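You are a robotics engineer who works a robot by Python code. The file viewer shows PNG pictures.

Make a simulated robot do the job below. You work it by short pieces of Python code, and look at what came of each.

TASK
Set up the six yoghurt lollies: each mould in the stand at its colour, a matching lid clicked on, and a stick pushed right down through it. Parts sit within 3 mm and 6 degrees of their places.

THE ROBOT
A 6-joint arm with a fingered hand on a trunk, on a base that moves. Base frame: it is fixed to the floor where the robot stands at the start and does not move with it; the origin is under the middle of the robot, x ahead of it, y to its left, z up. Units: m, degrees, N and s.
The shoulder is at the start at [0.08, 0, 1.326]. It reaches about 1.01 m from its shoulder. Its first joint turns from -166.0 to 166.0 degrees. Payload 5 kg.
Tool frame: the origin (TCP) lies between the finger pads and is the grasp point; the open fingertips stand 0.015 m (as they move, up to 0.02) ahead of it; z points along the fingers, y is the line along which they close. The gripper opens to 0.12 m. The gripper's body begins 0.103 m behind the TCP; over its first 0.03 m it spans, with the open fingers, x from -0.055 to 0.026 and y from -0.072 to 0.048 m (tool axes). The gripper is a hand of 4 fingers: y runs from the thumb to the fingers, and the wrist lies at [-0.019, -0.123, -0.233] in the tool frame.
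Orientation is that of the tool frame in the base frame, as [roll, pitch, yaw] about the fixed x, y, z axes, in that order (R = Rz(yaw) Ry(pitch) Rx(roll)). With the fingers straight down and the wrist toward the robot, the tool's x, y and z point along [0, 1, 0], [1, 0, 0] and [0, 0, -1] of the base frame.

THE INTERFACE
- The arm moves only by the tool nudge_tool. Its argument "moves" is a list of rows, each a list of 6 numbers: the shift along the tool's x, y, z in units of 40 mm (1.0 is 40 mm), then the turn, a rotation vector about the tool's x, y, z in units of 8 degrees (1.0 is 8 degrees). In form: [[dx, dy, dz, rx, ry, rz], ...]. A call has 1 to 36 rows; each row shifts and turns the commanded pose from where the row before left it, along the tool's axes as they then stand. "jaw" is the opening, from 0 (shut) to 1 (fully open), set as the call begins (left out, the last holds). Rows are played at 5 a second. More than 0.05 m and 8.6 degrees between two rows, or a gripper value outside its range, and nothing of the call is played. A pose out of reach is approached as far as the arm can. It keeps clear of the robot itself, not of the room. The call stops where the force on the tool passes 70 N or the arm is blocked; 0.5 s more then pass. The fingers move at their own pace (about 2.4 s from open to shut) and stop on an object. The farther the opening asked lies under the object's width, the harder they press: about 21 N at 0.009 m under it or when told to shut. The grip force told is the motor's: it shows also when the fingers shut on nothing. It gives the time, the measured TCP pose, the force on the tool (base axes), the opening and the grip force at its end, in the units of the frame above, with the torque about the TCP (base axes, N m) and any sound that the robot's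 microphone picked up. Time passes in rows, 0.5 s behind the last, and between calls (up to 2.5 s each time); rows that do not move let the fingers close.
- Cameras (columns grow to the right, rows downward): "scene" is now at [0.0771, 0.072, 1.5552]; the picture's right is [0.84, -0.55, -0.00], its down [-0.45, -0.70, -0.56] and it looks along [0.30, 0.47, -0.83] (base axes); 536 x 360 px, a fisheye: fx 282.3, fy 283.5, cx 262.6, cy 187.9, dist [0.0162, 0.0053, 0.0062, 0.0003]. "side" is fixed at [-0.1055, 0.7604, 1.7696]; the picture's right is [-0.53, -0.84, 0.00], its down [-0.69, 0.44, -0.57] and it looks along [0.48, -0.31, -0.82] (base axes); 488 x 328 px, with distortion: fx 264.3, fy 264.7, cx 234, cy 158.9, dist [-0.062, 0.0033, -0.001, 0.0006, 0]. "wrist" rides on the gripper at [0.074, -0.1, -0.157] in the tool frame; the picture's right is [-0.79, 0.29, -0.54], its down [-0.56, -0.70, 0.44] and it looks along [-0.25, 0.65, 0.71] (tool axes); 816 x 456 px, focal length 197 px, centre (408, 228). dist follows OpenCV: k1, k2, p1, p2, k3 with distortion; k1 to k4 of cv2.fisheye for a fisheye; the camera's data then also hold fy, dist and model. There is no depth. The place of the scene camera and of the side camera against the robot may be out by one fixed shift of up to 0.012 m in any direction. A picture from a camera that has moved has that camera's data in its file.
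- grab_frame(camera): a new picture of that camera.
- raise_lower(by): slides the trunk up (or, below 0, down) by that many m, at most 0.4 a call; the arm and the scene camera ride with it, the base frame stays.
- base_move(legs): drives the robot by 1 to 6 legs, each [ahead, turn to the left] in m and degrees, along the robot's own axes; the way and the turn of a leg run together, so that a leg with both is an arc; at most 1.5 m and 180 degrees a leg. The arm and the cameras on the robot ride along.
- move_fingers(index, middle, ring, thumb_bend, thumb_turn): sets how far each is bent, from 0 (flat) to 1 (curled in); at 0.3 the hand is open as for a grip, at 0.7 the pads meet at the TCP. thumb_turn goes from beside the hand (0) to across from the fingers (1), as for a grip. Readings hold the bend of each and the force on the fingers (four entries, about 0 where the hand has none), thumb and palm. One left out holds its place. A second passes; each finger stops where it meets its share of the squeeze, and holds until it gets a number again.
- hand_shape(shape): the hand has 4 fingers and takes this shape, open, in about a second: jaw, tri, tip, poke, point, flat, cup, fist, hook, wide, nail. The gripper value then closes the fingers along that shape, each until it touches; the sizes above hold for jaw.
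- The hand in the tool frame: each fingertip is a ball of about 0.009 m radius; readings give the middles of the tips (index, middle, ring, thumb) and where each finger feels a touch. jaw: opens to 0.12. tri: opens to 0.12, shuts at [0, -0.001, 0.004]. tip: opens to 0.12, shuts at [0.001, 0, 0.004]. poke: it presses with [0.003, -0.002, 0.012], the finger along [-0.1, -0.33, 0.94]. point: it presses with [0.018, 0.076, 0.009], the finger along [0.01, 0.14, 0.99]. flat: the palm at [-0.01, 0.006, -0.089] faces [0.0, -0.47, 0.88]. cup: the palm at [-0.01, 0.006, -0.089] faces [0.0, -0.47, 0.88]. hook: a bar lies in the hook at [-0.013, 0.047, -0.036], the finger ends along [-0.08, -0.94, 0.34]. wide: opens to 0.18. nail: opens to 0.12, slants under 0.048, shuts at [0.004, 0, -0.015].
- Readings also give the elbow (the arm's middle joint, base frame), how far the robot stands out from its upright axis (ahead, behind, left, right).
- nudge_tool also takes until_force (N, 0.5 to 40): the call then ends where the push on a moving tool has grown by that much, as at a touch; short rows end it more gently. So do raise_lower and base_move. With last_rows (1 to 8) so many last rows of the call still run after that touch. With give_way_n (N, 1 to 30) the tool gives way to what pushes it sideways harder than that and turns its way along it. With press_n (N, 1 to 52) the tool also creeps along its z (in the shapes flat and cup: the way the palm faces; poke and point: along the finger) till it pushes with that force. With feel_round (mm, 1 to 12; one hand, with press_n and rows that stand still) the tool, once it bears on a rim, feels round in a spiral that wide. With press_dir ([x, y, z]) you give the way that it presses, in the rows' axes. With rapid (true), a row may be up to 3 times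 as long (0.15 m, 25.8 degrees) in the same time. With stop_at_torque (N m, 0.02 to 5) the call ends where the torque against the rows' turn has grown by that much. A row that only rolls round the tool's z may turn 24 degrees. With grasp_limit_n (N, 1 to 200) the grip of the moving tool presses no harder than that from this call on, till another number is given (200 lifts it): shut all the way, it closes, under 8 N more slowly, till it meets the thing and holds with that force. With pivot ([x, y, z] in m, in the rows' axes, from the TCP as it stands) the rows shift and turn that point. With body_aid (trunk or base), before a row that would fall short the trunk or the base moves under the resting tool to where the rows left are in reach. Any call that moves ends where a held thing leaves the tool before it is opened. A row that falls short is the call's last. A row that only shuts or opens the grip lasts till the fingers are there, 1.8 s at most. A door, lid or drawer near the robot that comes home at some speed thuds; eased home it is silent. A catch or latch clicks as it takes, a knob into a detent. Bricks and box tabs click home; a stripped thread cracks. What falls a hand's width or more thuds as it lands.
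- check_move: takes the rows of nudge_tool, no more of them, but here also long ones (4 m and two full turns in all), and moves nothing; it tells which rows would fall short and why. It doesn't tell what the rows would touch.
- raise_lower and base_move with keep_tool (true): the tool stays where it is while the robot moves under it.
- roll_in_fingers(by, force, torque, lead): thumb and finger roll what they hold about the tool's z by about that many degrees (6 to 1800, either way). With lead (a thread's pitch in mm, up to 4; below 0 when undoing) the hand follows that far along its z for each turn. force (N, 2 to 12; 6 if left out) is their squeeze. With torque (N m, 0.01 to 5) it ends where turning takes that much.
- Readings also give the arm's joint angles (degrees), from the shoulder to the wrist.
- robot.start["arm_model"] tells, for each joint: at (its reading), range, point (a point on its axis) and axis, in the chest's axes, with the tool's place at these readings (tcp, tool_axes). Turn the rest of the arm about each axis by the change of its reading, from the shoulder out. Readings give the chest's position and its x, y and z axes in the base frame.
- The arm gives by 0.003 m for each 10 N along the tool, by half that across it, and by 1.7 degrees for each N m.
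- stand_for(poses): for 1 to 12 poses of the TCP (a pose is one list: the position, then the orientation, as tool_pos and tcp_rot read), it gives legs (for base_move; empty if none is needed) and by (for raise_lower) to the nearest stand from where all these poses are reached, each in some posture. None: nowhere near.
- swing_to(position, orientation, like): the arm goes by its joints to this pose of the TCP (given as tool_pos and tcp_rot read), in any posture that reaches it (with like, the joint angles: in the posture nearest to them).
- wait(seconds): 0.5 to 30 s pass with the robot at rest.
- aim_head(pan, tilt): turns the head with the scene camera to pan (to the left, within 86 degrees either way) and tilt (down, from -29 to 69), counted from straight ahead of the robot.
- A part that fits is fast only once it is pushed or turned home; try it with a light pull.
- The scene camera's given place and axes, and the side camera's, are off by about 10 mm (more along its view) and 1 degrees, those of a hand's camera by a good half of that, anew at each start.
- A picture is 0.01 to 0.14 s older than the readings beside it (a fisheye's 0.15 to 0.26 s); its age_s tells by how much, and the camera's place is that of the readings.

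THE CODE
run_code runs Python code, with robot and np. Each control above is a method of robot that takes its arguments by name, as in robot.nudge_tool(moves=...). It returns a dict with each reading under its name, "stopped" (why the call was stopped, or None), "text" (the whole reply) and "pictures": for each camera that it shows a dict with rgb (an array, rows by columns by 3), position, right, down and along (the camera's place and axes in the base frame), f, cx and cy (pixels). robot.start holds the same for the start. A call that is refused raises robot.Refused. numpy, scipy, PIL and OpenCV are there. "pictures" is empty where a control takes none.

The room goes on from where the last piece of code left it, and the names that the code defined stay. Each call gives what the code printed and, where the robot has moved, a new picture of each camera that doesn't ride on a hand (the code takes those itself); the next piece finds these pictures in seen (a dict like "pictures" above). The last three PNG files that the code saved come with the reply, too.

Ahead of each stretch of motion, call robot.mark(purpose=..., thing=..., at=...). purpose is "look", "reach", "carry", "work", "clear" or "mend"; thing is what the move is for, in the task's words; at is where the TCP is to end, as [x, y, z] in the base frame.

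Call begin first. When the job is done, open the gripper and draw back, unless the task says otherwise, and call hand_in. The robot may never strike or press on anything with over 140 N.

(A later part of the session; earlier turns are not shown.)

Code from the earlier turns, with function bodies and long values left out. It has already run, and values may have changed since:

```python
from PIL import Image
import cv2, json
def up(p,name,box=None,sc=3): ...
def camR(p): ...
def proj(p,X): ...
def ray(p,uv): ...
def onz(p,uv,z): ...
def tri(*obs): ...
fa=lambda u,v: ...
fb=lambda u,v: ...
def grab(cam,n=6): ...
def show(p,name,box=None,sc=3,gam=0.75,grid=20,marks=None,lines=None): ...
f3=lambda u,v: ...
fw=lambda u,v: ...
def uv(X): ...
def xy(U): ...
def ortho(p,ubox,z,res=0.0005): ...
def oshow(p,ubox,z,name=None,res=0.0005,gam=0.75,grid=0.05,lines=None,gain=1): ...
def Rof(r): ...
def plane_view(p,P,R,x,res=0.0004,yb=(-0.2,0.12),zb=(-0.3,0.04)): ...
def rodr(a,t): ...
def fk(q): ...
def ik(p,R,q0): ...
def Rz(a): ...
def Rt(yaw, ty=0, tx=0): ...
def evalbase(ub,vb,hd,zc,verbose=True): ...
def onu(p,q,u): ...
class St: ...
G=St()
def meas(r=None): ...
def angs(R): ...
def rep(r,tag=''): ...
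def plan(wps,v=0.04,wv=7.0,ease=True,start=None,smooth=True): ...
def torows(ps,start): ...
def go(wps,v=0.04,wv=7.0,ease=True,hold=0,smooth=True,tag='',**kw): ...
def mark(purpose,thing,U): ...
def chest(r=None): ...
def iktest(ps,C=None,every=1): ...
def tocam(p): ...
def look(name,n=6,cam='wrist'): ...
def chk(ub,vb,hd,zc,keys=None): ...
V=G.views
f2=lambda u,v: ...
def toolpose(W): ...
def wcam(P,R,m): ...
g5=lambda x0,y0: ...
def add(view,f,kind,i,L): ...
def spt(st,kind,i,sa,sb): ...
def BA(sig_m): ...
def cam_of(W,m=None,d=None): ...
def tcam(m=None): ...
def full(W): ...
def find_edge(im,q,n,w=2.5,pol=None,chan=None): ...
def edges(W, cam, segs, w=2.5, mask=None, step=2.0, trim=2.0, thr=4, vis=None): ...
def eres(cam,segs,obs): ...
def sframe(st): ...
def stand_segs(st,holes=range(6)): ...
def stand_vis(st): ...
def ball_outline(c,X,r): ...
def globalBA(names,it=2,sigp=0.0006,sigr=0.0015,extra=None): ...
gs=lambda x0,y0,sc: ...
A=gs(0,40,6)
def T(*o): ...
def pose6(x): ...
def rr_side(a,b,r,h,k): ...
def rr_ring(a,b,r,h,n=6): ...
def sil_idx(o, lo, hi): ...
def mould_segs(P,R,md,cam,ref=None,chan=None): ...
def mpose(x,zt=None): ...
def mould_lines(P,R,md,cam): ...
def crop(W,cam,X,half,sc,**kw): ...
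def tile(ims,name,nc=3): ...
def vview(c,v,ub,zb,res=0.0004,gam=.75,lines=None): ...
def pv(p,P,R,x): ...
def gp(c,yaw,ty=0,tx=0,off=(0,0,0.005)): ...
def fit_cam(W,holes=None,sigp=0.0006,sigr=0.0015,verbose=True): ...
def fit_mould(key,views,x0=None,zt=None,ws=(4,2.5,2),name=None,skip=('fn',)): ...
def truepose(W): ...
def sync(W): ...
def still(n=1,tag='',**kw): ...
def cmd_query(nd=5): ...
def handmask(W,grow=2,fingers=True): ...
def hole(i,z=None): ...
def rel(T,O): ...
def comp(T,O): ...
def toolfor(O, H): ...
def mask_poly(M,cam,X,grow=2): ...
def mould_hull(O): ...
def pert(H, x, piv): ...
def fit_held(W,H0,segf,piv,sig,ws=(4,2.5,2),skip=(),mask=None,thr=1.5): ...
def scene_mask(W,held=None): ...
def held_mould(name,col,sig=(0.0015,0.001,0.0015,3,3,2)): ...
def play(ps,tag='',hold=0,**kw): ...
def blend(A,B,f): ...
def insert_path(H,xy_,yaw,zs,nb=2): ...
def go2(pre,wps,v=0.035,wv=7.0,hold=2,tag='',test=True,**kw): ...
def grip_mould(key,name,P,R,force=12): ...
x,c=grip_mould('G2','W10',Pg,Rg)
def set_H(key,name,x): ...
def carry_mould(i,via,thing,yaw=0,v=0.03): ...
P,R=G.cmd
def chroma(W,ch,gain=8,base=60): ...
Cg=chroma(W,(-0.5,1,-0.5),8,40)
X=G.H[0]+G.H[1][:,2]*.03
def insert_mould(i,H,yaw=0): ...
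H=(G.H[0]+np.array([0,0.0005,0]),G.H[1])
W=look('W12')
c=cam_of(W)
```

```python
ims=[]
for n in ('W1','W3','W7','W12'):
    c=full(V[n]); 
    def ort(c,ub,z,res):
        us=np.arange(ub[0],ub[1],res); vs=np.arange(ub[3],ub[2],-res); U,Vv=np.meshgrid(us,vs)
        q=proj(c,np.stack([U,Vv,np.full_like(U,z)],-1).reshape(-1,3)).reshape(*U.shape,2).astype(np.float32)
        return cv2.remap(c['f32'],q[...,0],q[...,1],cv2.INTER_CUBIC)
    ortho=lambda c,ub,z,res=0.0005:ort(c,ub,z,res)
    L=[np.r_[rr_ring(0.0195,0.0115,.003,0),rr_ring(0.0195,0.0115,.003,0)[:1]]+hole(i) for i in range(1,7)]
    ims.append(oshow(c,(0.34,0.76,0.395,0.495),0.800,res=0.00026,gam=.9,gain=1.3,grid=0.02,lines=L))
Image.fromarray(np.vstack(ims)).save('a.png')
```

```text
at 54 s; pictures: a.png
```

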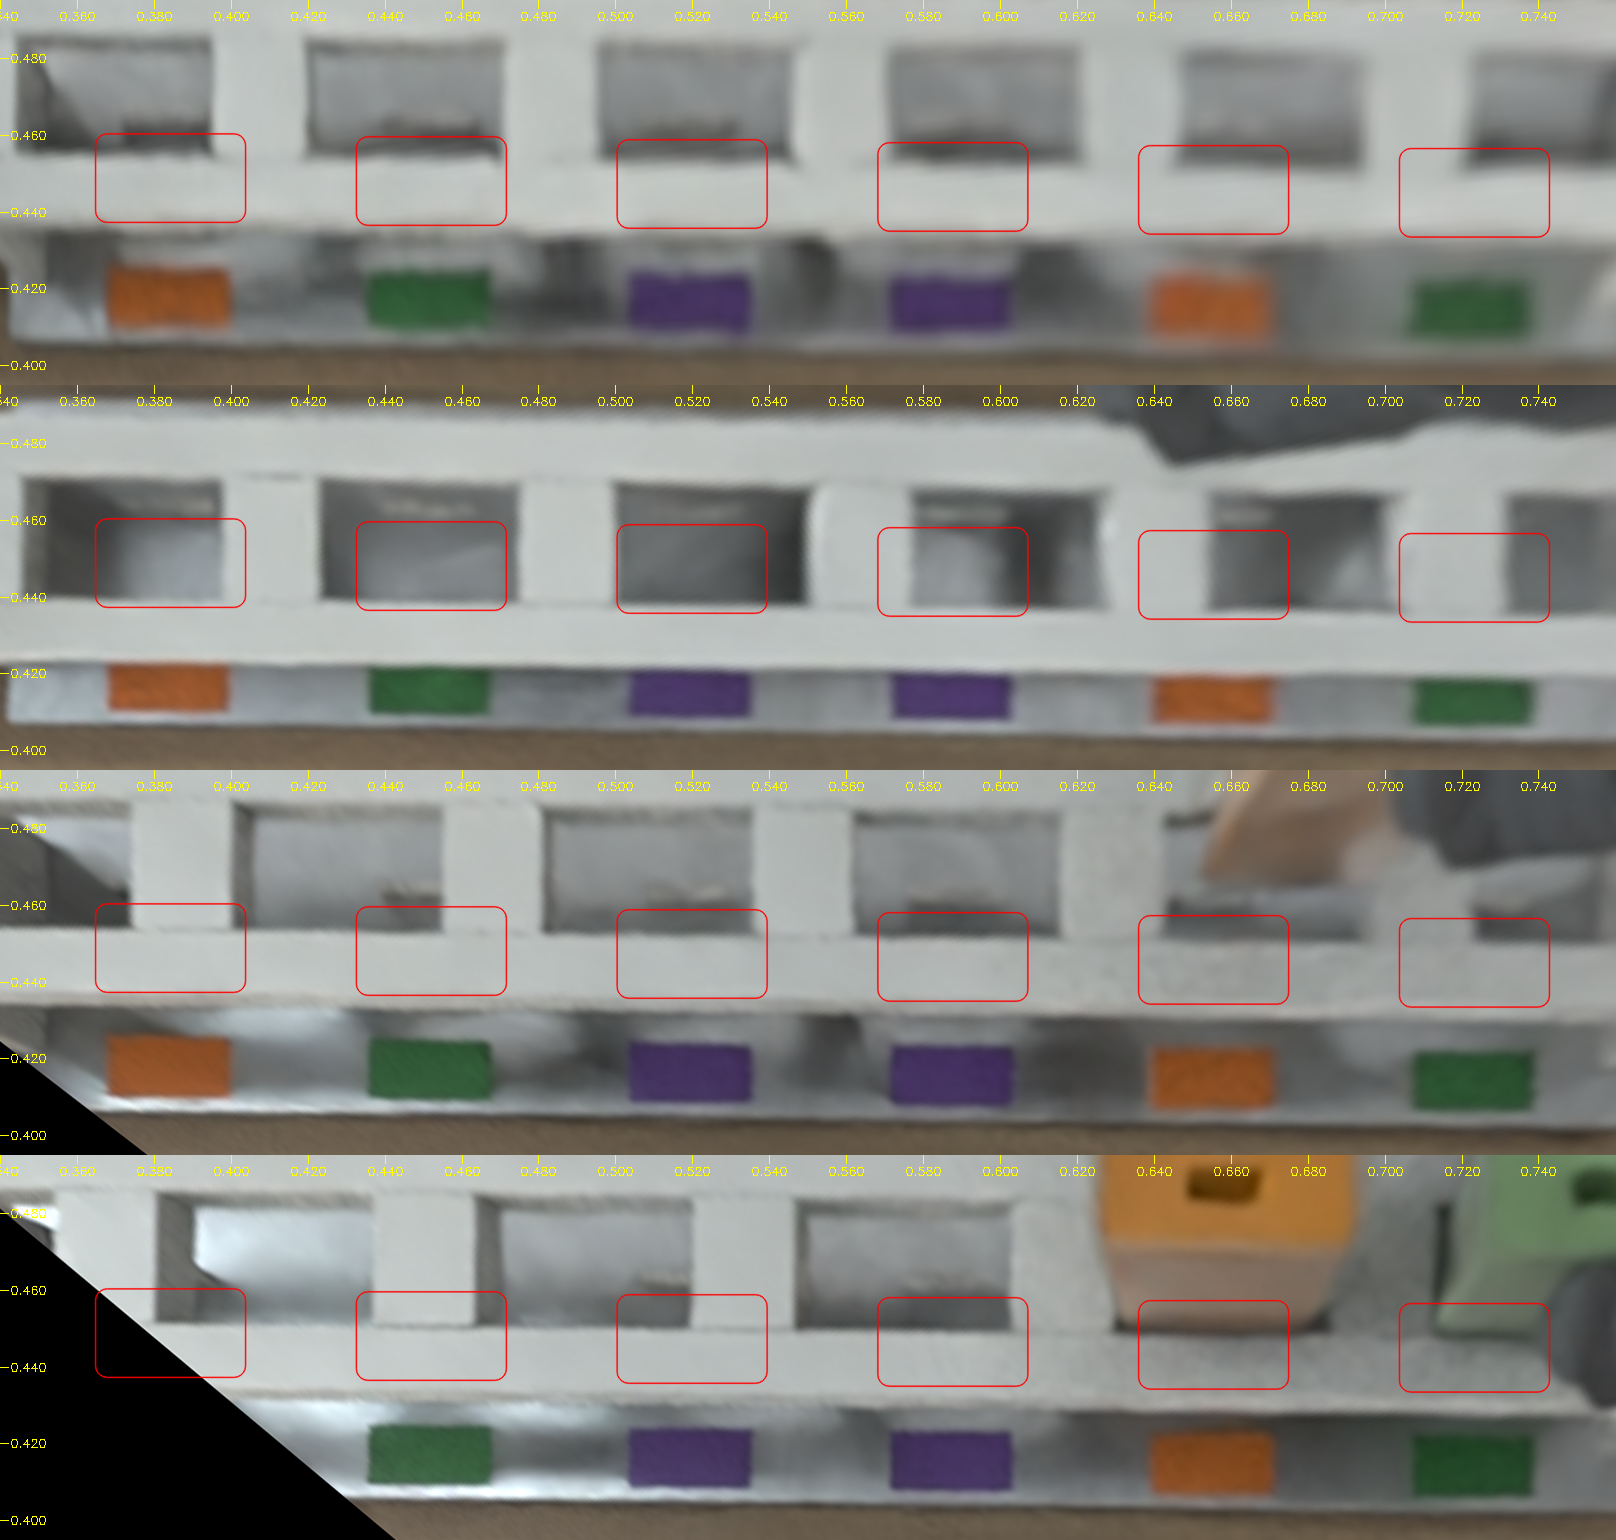

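```python
def press(n,F,tag='press',ps=None,**kw):
    d=G.cmd[1].T@np.array([0,0,-1.]); r=play(ps or [G.cmd]*n,tag,press_n=F,press_dir=[float(a) for a in d],**kw); print('    ',r['fingertips'],r.get('touch'),r['finger forces']); return r
mark('work','green mould',G.cmd[0]-[0,0,0.002])
r=press(4,5); print('bottom',comp(meas(),H)[0]); print(r['text'][-400:])
W=look('W13'); scene_mask(W,mould_hull(H)); fit_cam(W); c=cam_of(W); print(truepose(W)[0],truepose(V['W12'])[0],truepose(V['W10'])[0])
tile([crop(W,c,hole(6,.86),(90,60),8,lines=mould_lines(hole(6,G.zs),Rz(G.psi),G.md,c)+mould_lines(hole(5,G.zs),Rz(G.psi),G.md,c))],'a.png')
```

```text
press t 55.0 P [0.7225 0.446  0.8697] ang [88.9 -0.2 -0. ] F [2.  4.1 4.1] T [ 0.07  0.02 -0.02] w 0.0225 gf 12.3 q [18.7, 11.1, 0.0, 97.4, 29.8, -85.8, -51.7] zc 1.426 stop None
    mean force [2.88, 2.93, 1.74]
    touch [[0.0106, 0.0144, 0.0047], [-0.0106, 0.0142, 0.0048], None, [-0.0003, -0.0141, 0.0028]]
    joints allow a turn about the tool's z of [140.0, -70.0]
    rows 4 meas-cmd mm [1.3 2.  0.9] deg [ 0.22 -0.36 -0.05] cmd-last [-0.4 -0.2 -4.9]
     [[0.0112, 0.0196, 0.004], [-0.0105, 0.0197, 0.0042], [-0.0332, -0.0049, -0.0772], [0.0, -0.0221, 0.0048]] [[0.0106, 0.0144, 0.0047], [-0.0106, 0.0142, 0.0048], None, [-0.0003, -0.0141, 0.0028]] [7.0, 6.6, 0.1, 0.0, 10.3, 0.0]
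bottom [0.7242 0.447  0.7984]
9.8, -85.8, -51.7]
elbow: [0.4792, 0.029, 1.0345]
joints allow a turn about the tool's z of: [140.0, -70.0]
trunk travel left (down, up): [-0.705, 0.135]
robot x, y, heading: [0.3041, -0.0594, 38.5]
stands out: [0.661, 0.296, 0.338, 0.338]
chest position: [0.3062, -0.0614, 1.426]
chest axes: [[0.7826, 0.6226, -0.0001], [-0.6226, 0.7826, -0.0001], [0.0001, 0.0001, 1.0]]
head pan, tilt: [56.9, 56.1]
cam fit n 580 rms 0.26 d [-0.6 -1.4  1.2 -0.9  0.1 -0.5]
[0.7215 0.4445 0.8717] [0.721  0.4444 0.8738] [0.7007 0.6084 0.8634]
at 55 s; pictures: scene, side, a.png
```

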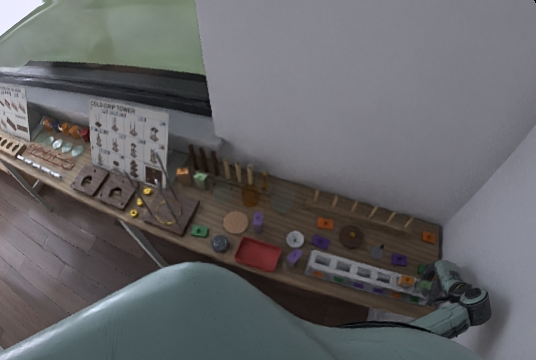

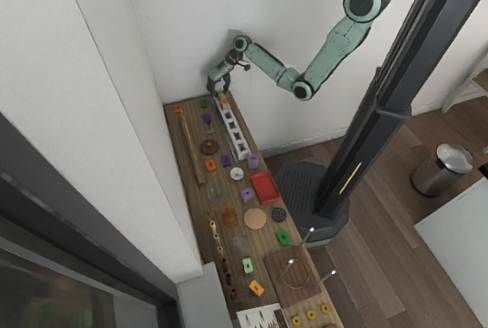

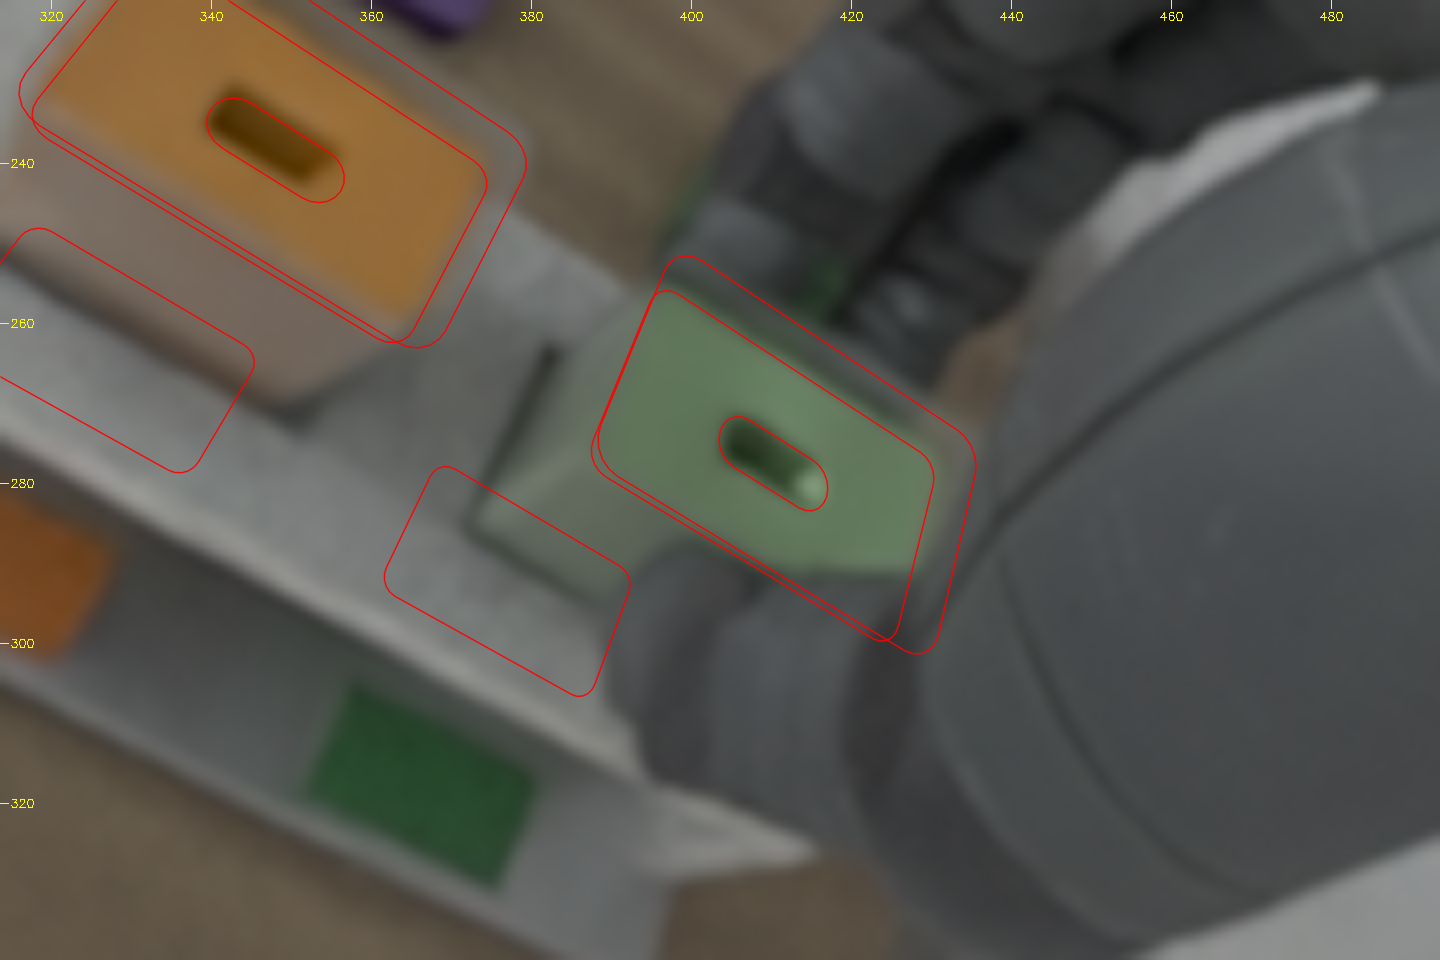

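```python
G.occupied[6]=mould_hull((hole(6,G.zs),Rz(G.psi)))
def release(thing,dz=0.04,jaw=0.37,pre=2,v=0.02):
    P,R=G.cmd; mark('clear',thing,P+[0,0,dz]); return go2(pre,[(P+[0,0,dz],R)],v=v,hold=0,jaw=jaw,tag='release')
r=release('green mould',0.045)
G.M['P2']=np.array([0.2952,0.4303,67.6])
Pg,Rg=gp([*G.M['P2'][:2],0.8575],90+G.M['P2'][2])
mark('reach','purple mould',Pg)
w=[(np.array([0.5,0.46,0.915]),Rt(112)),(Pg+[0,0,0.035],Rg)]
iktest(plan(w)[0],every=3)
r=go2(0,w,v=0.04,tag='preP2',hold=3)
W=look('W14'); scene_mask(W); fit_cam(W); x=fit_mould('P2',['W14'],name='a.png'); show(W,'w.png',sc=2,grid=50); print(truepose(W)[0]-G.cmd[0])
```

```text
release t 58.6 P [0.722  0.445  0.9139] ang [88.8  0.3  0.1] F [-1.1  0.2  0.5] T [-0.01 -0.02  0.01] w 0.0426 gf 0.1 q [18.8, 12.8, 0.0, 102.5, 29.9, -92.2, -48.2] zc 1.4259 stop None
    joints allow a turn about the tool's z of [130.0, -50.0]
    rows 7 meas-cmd mm [0.7 1.  0.1] deg [ 0.13  0.14 -0.15] cmd-last [0. 0. 0.]
0 [0.707 0.446 0.914] [ 18.  12. 104.  30. -93. -48.] 0.0000 elbow [0.46 0.14 1.04]
3 [0.602 0.457 0.915] [  9.   4. 114.  31. -95. -48.] 0.0000 elbow [0.41 0.12 1.02]
6 [0.499 0.46  0.915] [ -2.  -1. 120.  31. -96. -48.] 0.0000 elbow [0.38 0.1  1.02]
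9 [0.406 0.454 0.911] [ -13.   -3.  122.   34. -100.  -55.] 0.0000 elbow [0.37 0.09 1.02]
12 [0.323 0.438 0.902] [ -24.   -4.  121.   36. -102.  -62.] 0.0000 elbow [0.36 0.08 1.02]
14 [0.295 0.43  0.898] [ -28.   -4.  120.   37. -103.  -64.] 0.0000 elbow [0.36 0.08 1.02]
preP2 t 62.2 P [0.2954 0.4289 0.8982] ang [157.6   0.    0.2] F [ 0.9  0.  -0.5] T [ 0.02  0.01 -0.01] w 0.0426 gf 0.0 q [-28.5, -4.2, 0.0, 120.2, 36.9, -103.3, -64.3] zc 1.4259 stop None
    mean force [-0.09, 0.08, -0.02]
    joints allow a turn about the tool's z of [130.0, -20.0]
    rows 18 meas-cmd mm [ 0.2 -1.4  0.7] deg [-0.08 -0.18  0.  ] cmd-last [0. 0. 0.]
stand not seen
P2 [ 0.2954  0.4329 65.6886] n 24 med 0.30 px
[-0.0002 -0.0004  0.    ]
at 62 s; pictures: scene, side, a.png, w.png
```

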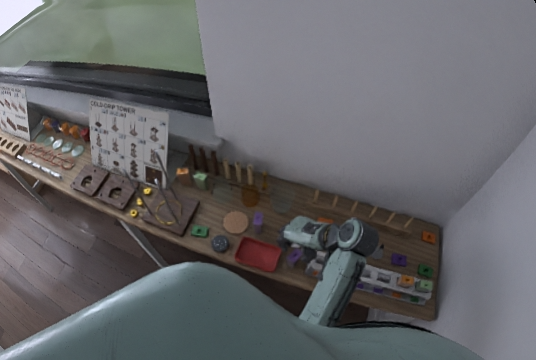

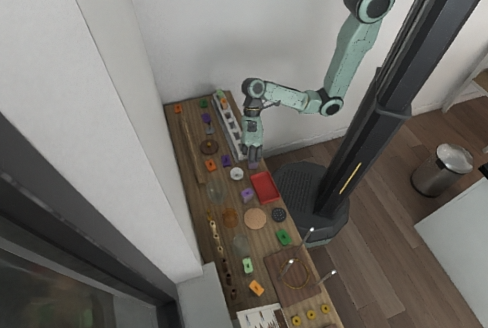

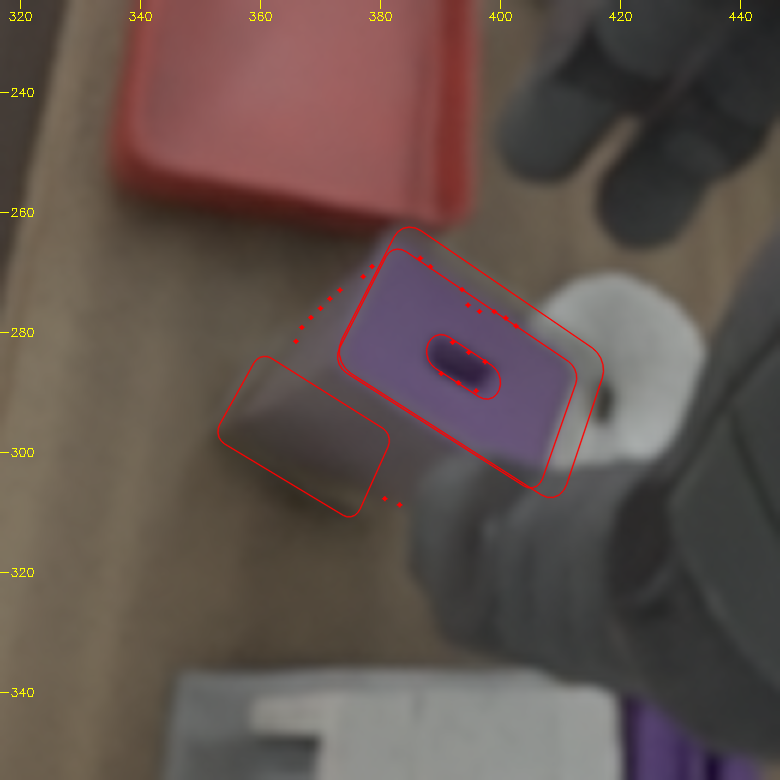

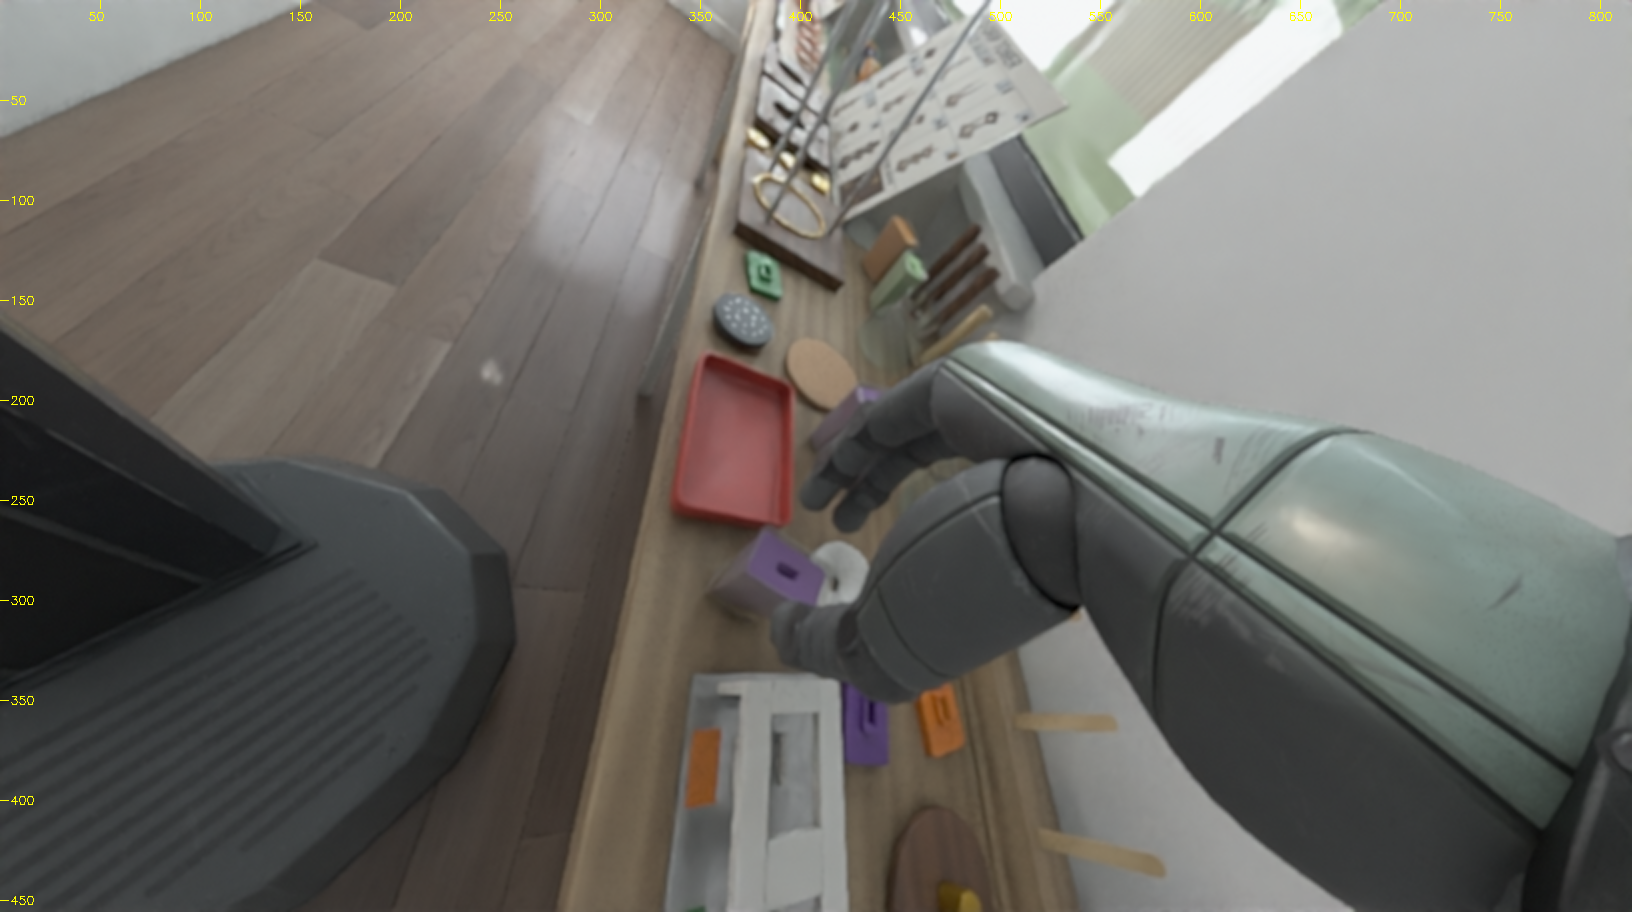

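```python
def mask_poly(M,cam,X,grow=2):
    if ((X-cam['position'])@cam['along']).min()<0.02: return M
    h=cv2.convexHull(np.round(np.clip(proj(cam,X),-3000,3000)).astype(np.int32)); cv2.fillPoly(M,[h],255); cv2.polylines(M,[h],True,255,2*grow+1); return M
scene_mask(W); fit_cam(W,sigp=0.002,sigr=0.003)
names=['W0','W1','W2','W3','W7','W8','W11','W12','W14']; globalBA(names,2); G.psi=np.degrees(G.st[2])
c=cam_of(W); S=stand_segs(G.st,W['holes']); ob=edges(W,c,S,mask=W['mask'],vis=stand_vis(G.st))
show(W,'b.png',(320,320,460,456),sc=6,marks=[o[1] for o in ob])
for k,vs in {'P2':['W1','W2','W3'],'O2':['W0','W1','W4','W5']}.items():
    for z in (0.791,0.793,0.795): print(z,end=' '); fit_mould(k,vs,zt=z)
x=fit_mould('P2',['W14'],name='a.png',zt=0.7935)
```

```text
cam fit n 113 rms 0.22 d [ 1.  -0.3 -1.2 -1.   3.4 -2.2]
cost 328.4 m [-0.3801 12.8015  5.2085] [ 0.5582 -0.3756 -0.1604]
sd [0.5043 0.613  0.9643] [0.0911 0.0433 0.1072]
st [ 0.5536  0.4477 -0.0099  0.068   0.0231  0.014   0.8407  0.2075  0.028   0.7991 -0.0309  0.0158  0.0077]
sd [0.0005 0.0007 0.0019 0.0002 0.0001 0.     0.0013 0.0013 0.0001 0.     0.    ]
tips [ 0.5  0.5 -0.2 -0.2  0.2  0.2  0.5 -0.2  0.3 -0.  -0.3  0.1  0.2  0.1]
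W0 254 0.27 [ 0.1 -0.2 -0.4 -0.1 -0.4 -0.5]
W1 324 0.22 [-0.2 -0.1  0.   1.2 -0.2  0.6]
W2 334 0.27 [ 0.1 -0.1  0.5 -0.3  0.3 -0. ]
W3 348 0.21 [-0.4  0.9  0.8  0.   0.8 -0. ]
W7 638 0.23 [ 0.2  0.2 -0.  -0.5 -1.2  0.3]
W8 664 0.24 [ 0.8  0.5  0.4 -1.   0.3 -0. ]
W11 489 0.30 [-0.4 -0.2  0.   0.4 -0.3 -0. ]
W12 579 0.26 [-0.5 -0.7 -0.4 -1.1 -0.7  0.3]
W14 115 0.22 [ 0.3 -0.3 -0.9  0.   0.9 -0.6]
0.791 P2 [ 0.2942  0.4307 67.4816] n 332 med 0.37 px
0.793 P2 [ 0.2954  0.4305 67.6838] n 333 med 0.24 px
0.795 P2 [ 0.2967  0.4304 68.0827] n 324 med 0.25 px
0.791 O2 [ 0.6443  0.5975 -4.6033] n 206 med 0.41 px
0.793 O2 [ 0.644   0.5959 -3.7041] n 208 med 0.42 px
0.795 O2 [ 0.6437  0.5945 -3.7234] n 204 med 0.39 px
P2 [ 0.2966  0.4313 70.5948] n 23 med 0.26 px
at 62 s; pictures: b.png, a.png
```

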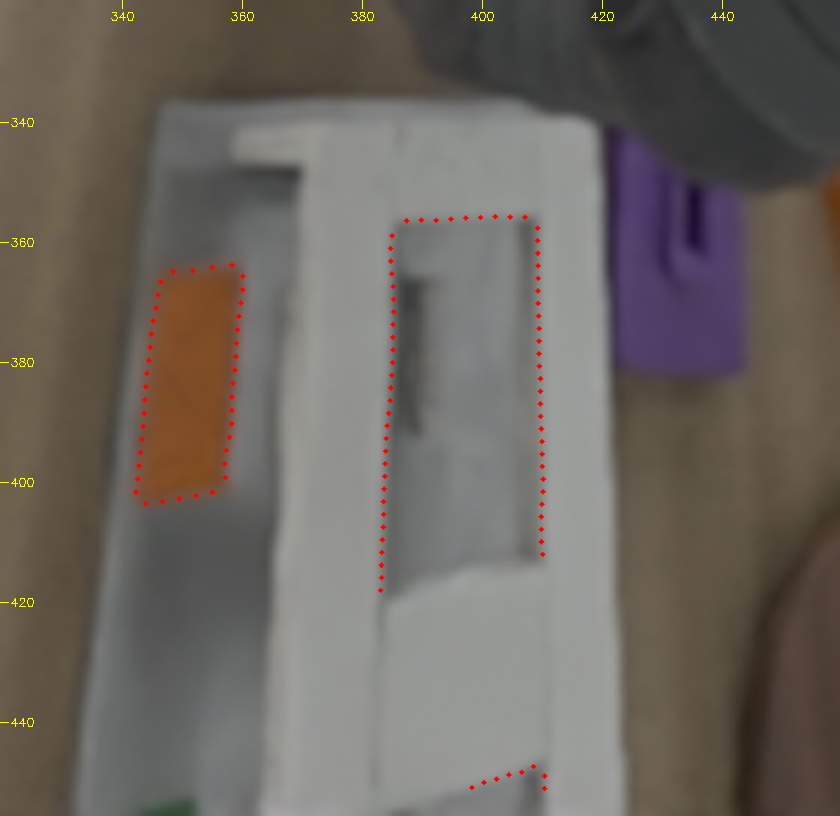

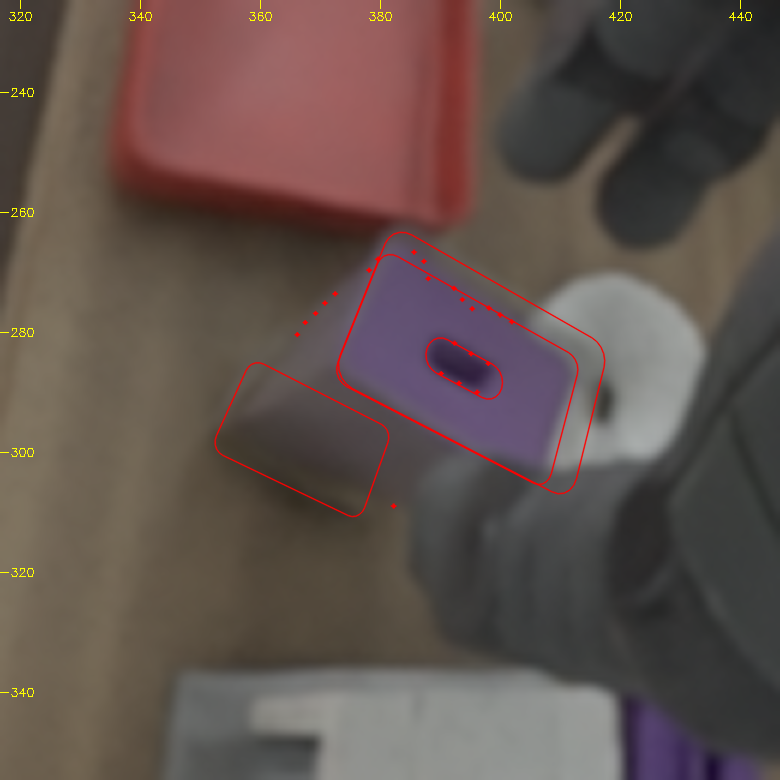

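```python
CH={'O':(0.9,-0.1,-0.8),'G':(-0.55,1,-0.45),'P':(0.2,-1,0.8)}
_ms=mould_segs
def mould_segs(P,R,md,cam,ref=None,chan=None):
    S=_ms(P,R,md,cam,ref,chan)
    for sg in S:
        if sg[2]['k']=='f': sg[2]['chan']=chan
    return S
G.zb=0.7927; G.zs=G.zb+0.008
x=fit_mould('P2',['W14'])
G.M['P2']=np.array([0.2956,0.4308,67.7])
Pg,Rg=gp([*G.M['P2'][:2],0.8575],90+G.M['P2'][2])
r=go2(0,[(Pg,Rg)],v=0.014,tag='downP2',hold=2)
x,c=grip_mould('P2','W15',Pg,Rg)
assert abs(c[0])<0.003 and abs(c[1])<0.003
r=still(2,'close',jaw=0.0,grasp_limit_n=12)
set_H('P2','W15',np.r_[(x[:2]+G.M['P2'][:2])/2,G.M['P2'][2]])
P,R=G.cmd
carry_mould(4,[(P+[0.001,0,0.035],0.0),([0.33,0.437,0.932],0.2),([0.5,0.448,0.93],0.85)],'purple mould',v=0.03)
W,H=held_mould('W16','P'); print(hole(4))
def show_held(W,H,col):
    Cg=chroma(W,CH[col],5,90); X=H[0]+H[1][:,2]*.03; L=mould_lines(*H,G.md,tcam())
    tile([crop(W,tcam(),X,50,7,lines=L),crop(Cg,tcam(),X,50,7,gam=1,lines=L)],'b.png',2)
show_held(W,G.H,'P')
```

```text
P2 [ 0.2958  0.4316 65.3819] n 33 med 0.21 px
downP2 t 63.7 P [0.2952 0.4298 0.8625] ang [157.6   0.    0.2] F [ 0.2 -0.3  0.2] T [ 0.02  0.01 -0.01] w 0.0426 gf 0.1 q [-28.5, -5.6, 0.0, 115.5, 36.2, -98.4, -67.9] zc 1.4259 stop None
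    mean force [-0.13, 0.28, 0.27]
    joints allow a turn about the tool's z of [40.0, -30.0]
    rows 7 meas-cmd mm [-0.4 -1.   0. ] deg [-0.08 -0.18 -0.1 ] cmd-last [0. 0. 0.]
P2 [ 0.2949  0.432  66.026 ] n 41 med 0.13 px
mould centre in tool [-1.3  0.3  5.6] true-cmd [-0.9 -0.2  0.1] ff [0.1, 0.1, 0.1, 0.0, 0.1, 0.1]
close t 65.6 P [0.2952 0.4298 0.8623] ang [157.6   0.    0.2] F [0.6 0.1 0.6] T [ 0.01 -0.01 -0.03] w 0.0227 gf 12.5 q [-28.5, -5.6, 0.0, 115.5, 36.2, -98.4, -67.9] zc 1.4259 stop None
    mean force [0.02, 0.08, 0.03]
    touch [[0.0112, 0.0137, 0.0044], [-0.0113, 0.0127, 0.0051], None, [0.0008, -0.0146, 0.0023]]
    joints allow a turn about the tool's z of [40.0, -30.0]
    tips [[0.011, 0.0199, 0.005], [-0.0109, 0.0198, 0.005], [-0.0332, -0.0069, -0.0743], [-0.0006, -0.0217, 0.003]] ff [5.4, 5.8, 0.0, 0.0, 11.2, 0.0]
carry t 69.6 P [0.5867 0.4488 0.9225] ang [89.6 -0.1 -0.1] F [-1.1 -0.3 -1.2] T [-0.    0.01  0.01] w 0.0227 gf 11.4 q [6.1, -0.3, 0.0, 120.8, 24.5, -91.6, -36.6] zc 1.4259 stop None
    mean force [-0.18, 0.25, -0.71]
    touch [[0.011, 0.0141, 0.0039], [-0.0115, 0.013, 0.0053], None, [-0.0004, -0.0148, 0.0034]]
    joints allow a turn about the tool's z of [100.0, -50.0]
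    rows 19 meas-cmd mm [ 0.   0.7 -0.4] deg [ 0.31 -0.06  0.31] cmd-last [0. 0. 0.]
[[0.011, 0.0199, 0.005], [-0.0109, 0.0198, 0.005], [-0.0334, -0.0049, -0.0775], [-0.0006, -0.0217, 0.003]] [[0.011, 0.0141, 0.0039], [-0.0115, 0.013, 0.0053], None, [-0.0004, -0.0148, 0.0034]]
held d mm [ 0.5 -0.  -1.5] deg [ 0.6 -1.3  2.1] sd [0.6 0.6 0.9] [1.4 0.7 0.9] n 55 med 0.10
cam fit n 343 rms 0.20 d [ 0.4 -0.8  1.  -0.2 -0.6 -1.1]
mould bottom [0.5885 0.4467 0.8557] top [0.5869 0.4471 0.9257] rpy [-0.3202 -1.3549 -2.4269] true-cmd [-0.2 -0.3  1.2]
[0.5876 0.4474 0.8407]
at 70 s; pictures: scene, side, a.png, b.png
```

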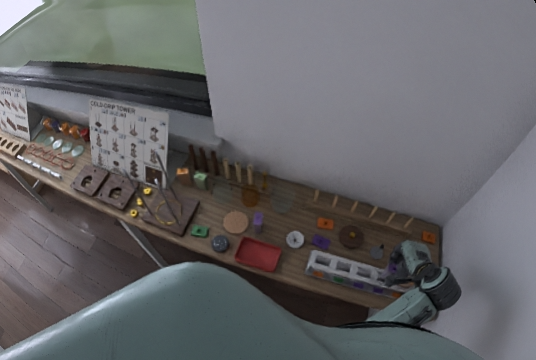

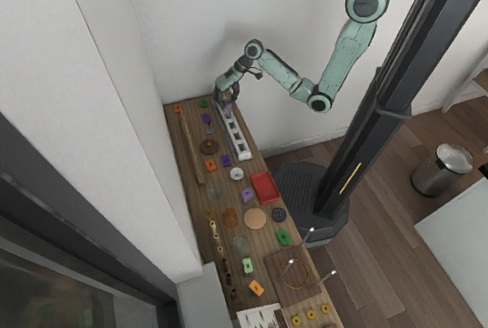

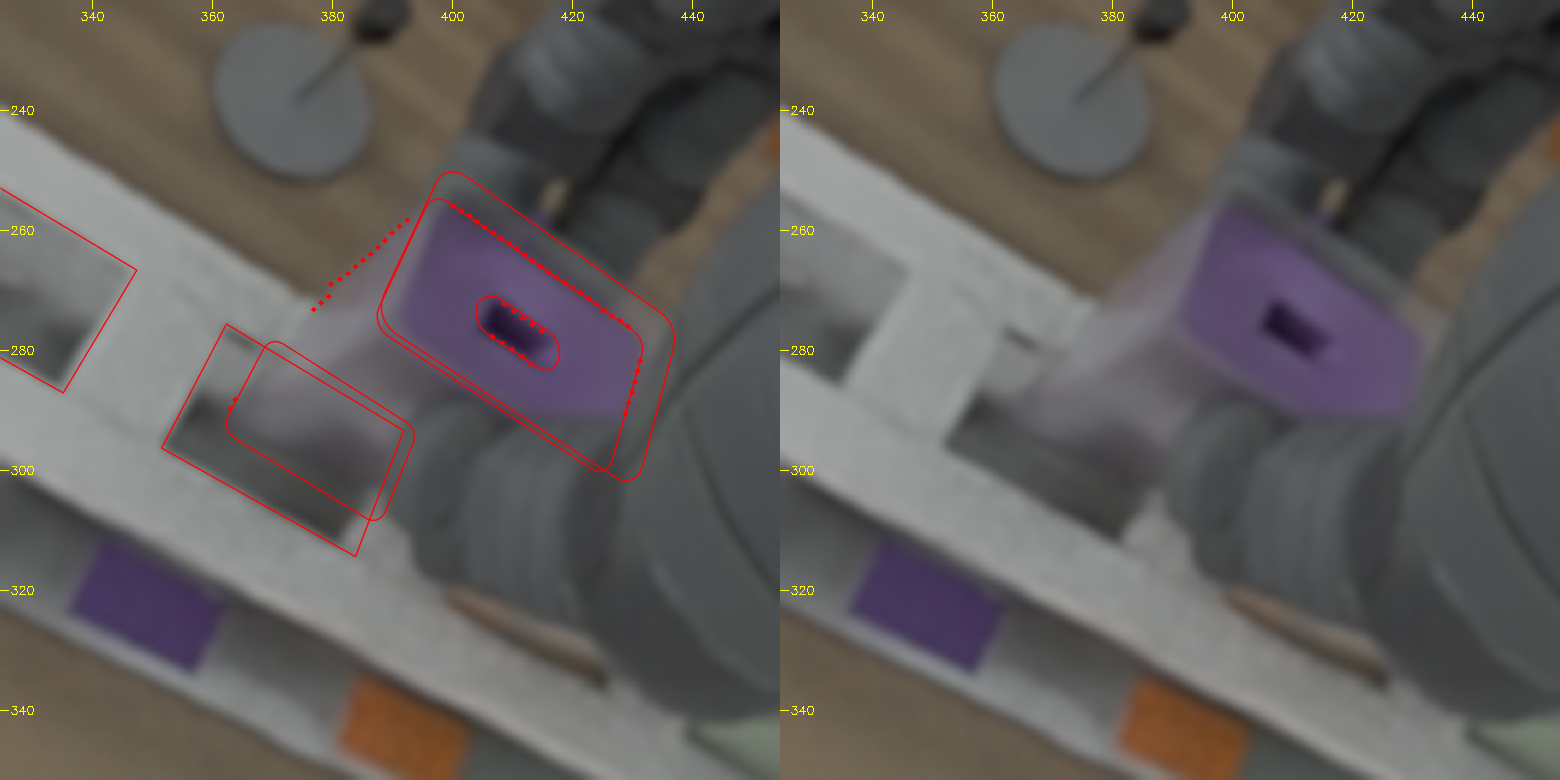

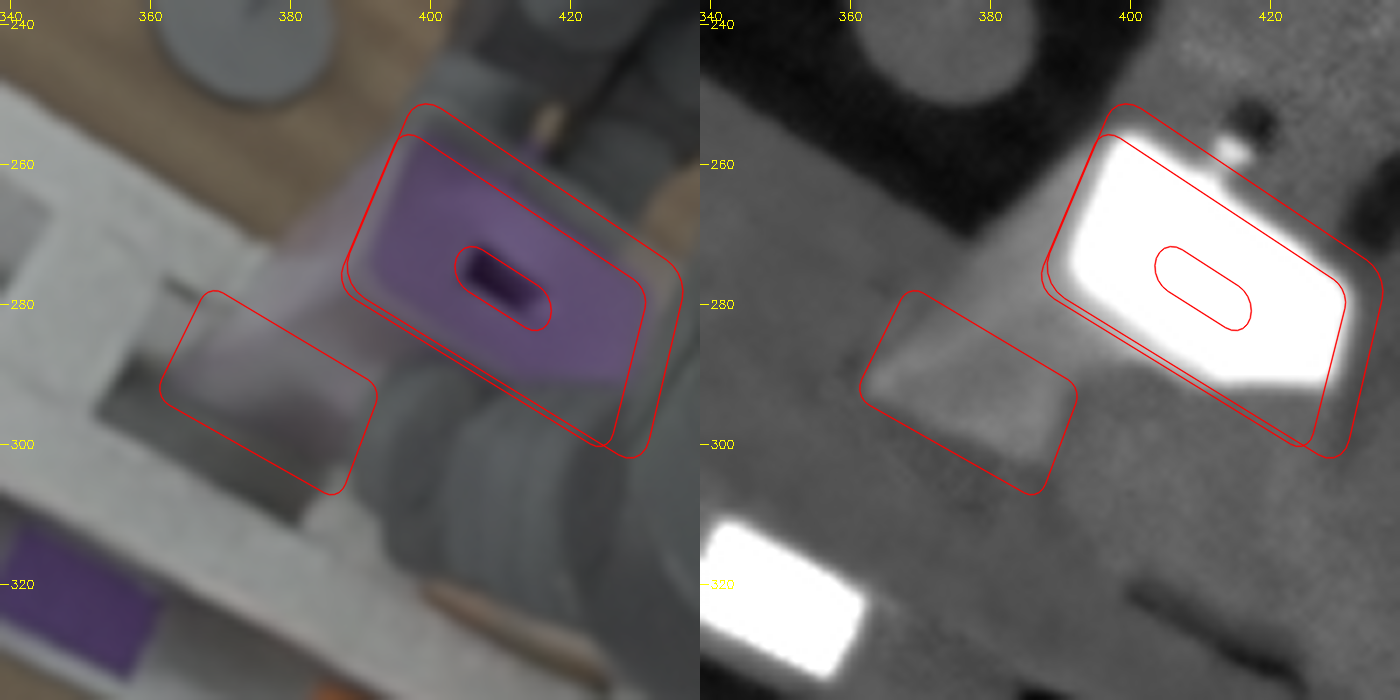

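```python
def insert_mould(i,H,thing,yaw=0,off=(0,0.0003,0)):
    zs=np.r_[0.849,np.arange(0.844,0.807,-0.005),0.806,0.804,0.8025]
    r=play(insert_path(H,hole(i)+np.array(off),G.psi+yaw,zs),'insert',until_force=4)
    b=comp(meas(),H)[0]; print('bottom by meas',b,'seat',hole(i,G.zs))
    assert b[2]<G.zs+0.006,'stopped high'
    r=press(3,4); b=comp(meas(),H)[0]; print('bottom by meas',b)
    G.occupied[i]=mould_hull((hole(i,G.zs),Rz(G.psi))); return b
H=blend(G.H,H,0.4)
b=insert_mould(4,H,'purple mould')
W=look('W17'); scene_mask(W,mould_hull(H)); fit_cam(W); c=cam_of(W); print(truepose(W)[0],truepose(V['W15'])[0])
tile([crop(W,c,hole(4,.86),(90,60),8,lines=mould_lines(hole(4,G.zs),Rz(G.psi),G.md,c))],'b.png')
```

```text
insert t 72.4 P [0.5869 0.448  0.8708] ang [90.   0.4  0.2] F [ 0.3  0.3 -1. ] T [ 0.01 -0.03  0.01] w 0.0227 gf 12.0 q [6.4, -2.5, 0.0, 113.7, 25.2, -84.0, -40.9] zc 1.4259 stop None
    touch [[0.0111, 0.0141, 0.0039], [-0.011, 0.0134, 0.0049], None, [0.0002, -0.0152, 0.0033]]
    joints allow a turn about the tool's z of [120.0, -60.0]
    rows 12 meas-cmd mm [ 0.  -0.4 -1. ] deg [-0.22 -0.07 -0.14] cmd-last [0. 0. 0.]
bottom by meas [0.5877 0.447  0.8015] seat [0.5876 0.4474 0.8007]
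press t 73.2 P [0.5857 0.4464 0.87  ] ang [90.1  0.3  0.1] F [-0.6 -0.5  2.5] T [-0.   -0.03  0.01] w 0.0231 gf 12.2 q [6.4, -2.6, 0.0, 113.5, 25.2, -83.6, -41.0] zc 1.426 stop None
    mean force [-0.23, 0.13, 1.23]
    touch [[0.011, 0.0142, 0.0038], [-0.011, 0.0132, 0.0049], None, [0.0004, -0.0155, 0.0031]]
    joints allow a turn about the tool's z of [120.0, -60.0]
    rows 3 meas-cmd mm [-0.7 -1.2  1.7] deg [-0.1  -0.18 -0.06] cmd-last [-0.6 -0.8 -3.5]
     [[0.011, 0.0199, 0.005], [-0.0109, 0.0198, 0.005], [-0.0334, -0.0049, -0.0775], [-0.0006, -0.0217, 0.003]] [[0.011, 0.0142, 0.0038], [-0.011, 0.0132, 0.0049], None, [0.0004, -0.0155, 0.0031]] [5.5, 6.0, 0.0, 0.0, 11.4, 0.0]
bottom by meas [0.5866 0.4455 0.8007]
cam fit n 471 rms 0.20 d [ 0.2  0.1 -0.1  0.3  0.7 -1.3]
[0.5866 0.4476 0.8701] [0.2947 0.4306 0.8626]
at 73 s; pictures: scene, side, b.png
```

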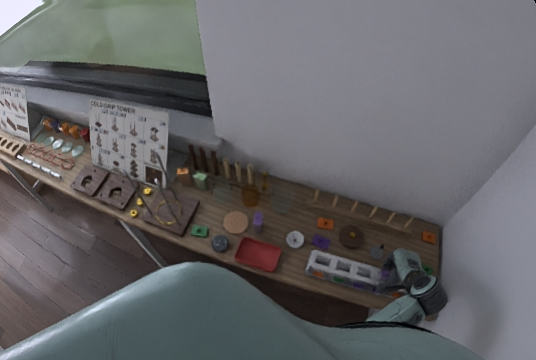

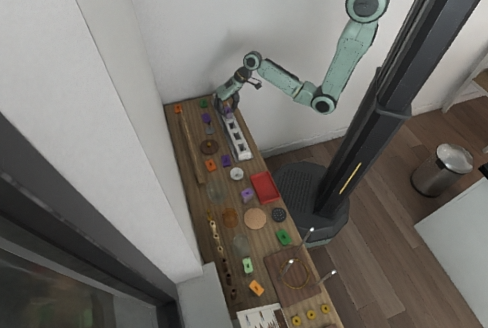

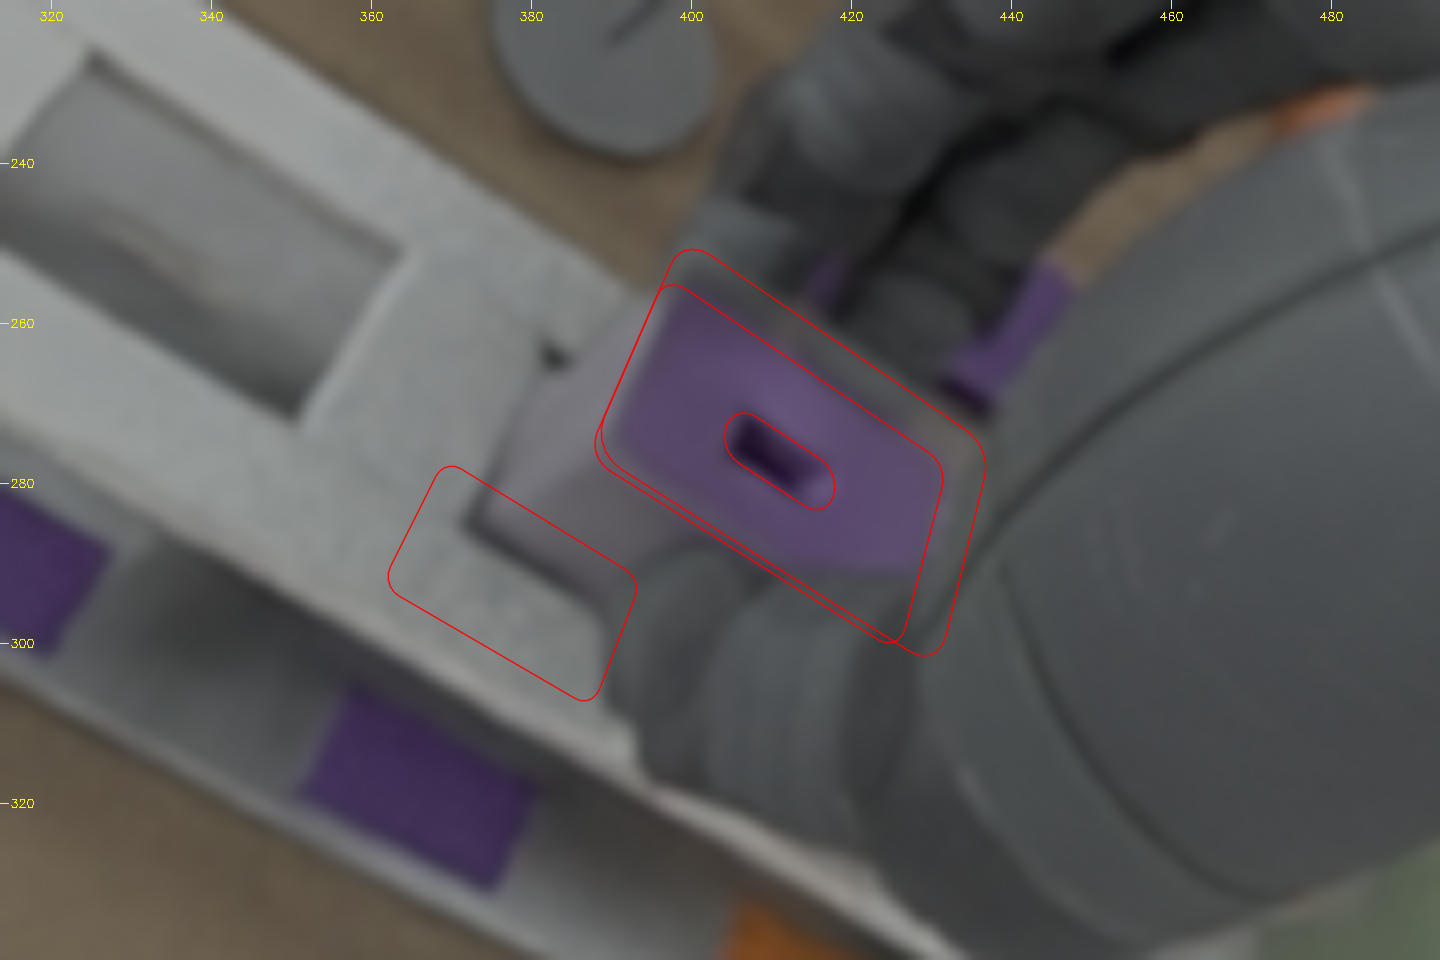

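```python
c3=cam_of(V['W3']); print(onz(c3,(2,83),G.zb+0.0708),onz(c3,A(310,697),G.zb),onz(c3,A(500,595),G.zb))
G.M['P1']=fit_mould('P1',['W2','W3'],x0=[0.149,0.514,99],ws=(8,5,3,2),name='b.png')
assert abs(G.M['P1'][0]-0.149)<0.008 and abs(G.M['P1'][1]-0.514)<0.008 and abs(G.M['P1'][2]-99)<12
r=release('purple mould',0.045)
Pg,Rg=gp([*G.M['P1'][:2],0.8575],90+G.M['P1'][2])
mark('reach','purple mould',Pg)
w=[(np.array([0.36,0.485,0.915]),Rt(130)),(Pg+[0,0,0.035],Rg)]
iktest(plan(w)[0],every=3)
r=go2(0,w,v=0.04,tag='preP1',hold=3)
W=look('W18'); x=fit_mould('P1',['W18'],name='a.png'); show(W,'w.png',sc=2,grid=50); print(truepose(W)[0]-G.cmd[0])
```

```text
[0.1491 0.5167 0.8635] [0.1644 0.4979 0.7927] [0.1572 0.5324 0.7927]
P1 [  0.1503   0.5138 101.9344] n 129 med 0.40 px
release t 76.8 P [0.5873 0.4483 0.9137] ang [90.   0.3  0.2] F [0.4 0.5 0.4] T [-0.    0.02 -0.01] w 0.0433 gf 0.0 q [6.4, -0.5, 0.0, 119.2, 25.0, -90.7, -37.7] zc 1.4259 stop None
    joints allow a turn about the tool's z of [110.0, -50.0]
    rows 7 meas-cmd mm [0.9 0.7 0.4] deg [-0.2  -0.18 -0.16] cmd-last [0. 0. 0.]
0 [0.571 0.45  0.914] [  5.  -1. 120.  26. -91. -39.] 0.0000 elbow [0.38 0.1  1.02]
3 [0.458 0.469 0.915] [ -9.  -4. 123.  28. -93. -42.] 0.0000 elbow [0.37 0.09 1.02]
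6 [0.356 0.486 0.915] [-23.  -2. 121.  30. -95. -47.] 0.0000 elbow [0.37 0.1  1.02]
9 [0.274 0.498 0.913] [-34.   3. 114.  34. -99. -55.] 0.0000 elbow [0.37 0.14 1.02]
12 [0.204 0.508 0.906] [ -42.   10.  105.   37. -102.  -65.] 0.0000 elbow [0.35 0.18 1.03]
15 [0.155 0.513 0.899] [ -48.   17.   94.   39. -106.  -77.] 0.0000 elbow [0.33 0.23 1.05]
16 [0.15  0.514 0.898] [ -49.   18.   93.   39. -106.  -78.] 0.0000 elbow [0.33 0.23 1.05]
preP1 t 80.9 P [0.1494 0.5133 0.8972] ang [-168.1    0.2    0.3] F [-0.2 -0.3  0.1] T [ 0.01 -0.02  0.02] w 0.0433 gf 0.0 q [-49.4, 17.9, 0.0, 92.2, 38.6, -106.5, -77.9] zc 1.4259 stop None
    mean force [-0.48, -0.14, 0.21]
    joints allow a turn about the tool's z of [160.0, -20.0]
    rows 20 meas-cmd mm [-0.9 -0.5 -0.3] deg [-0.13 -0.33 -0.03] cmd-last [0. 0. 0.]
P1 [  0.1503   0.5148 102.8804] n 29 med 0.18 px
[-0.002  -0.0001 -0.0001]
at 81 s; pictures: scene, side, b.png, a.png, w.png
```

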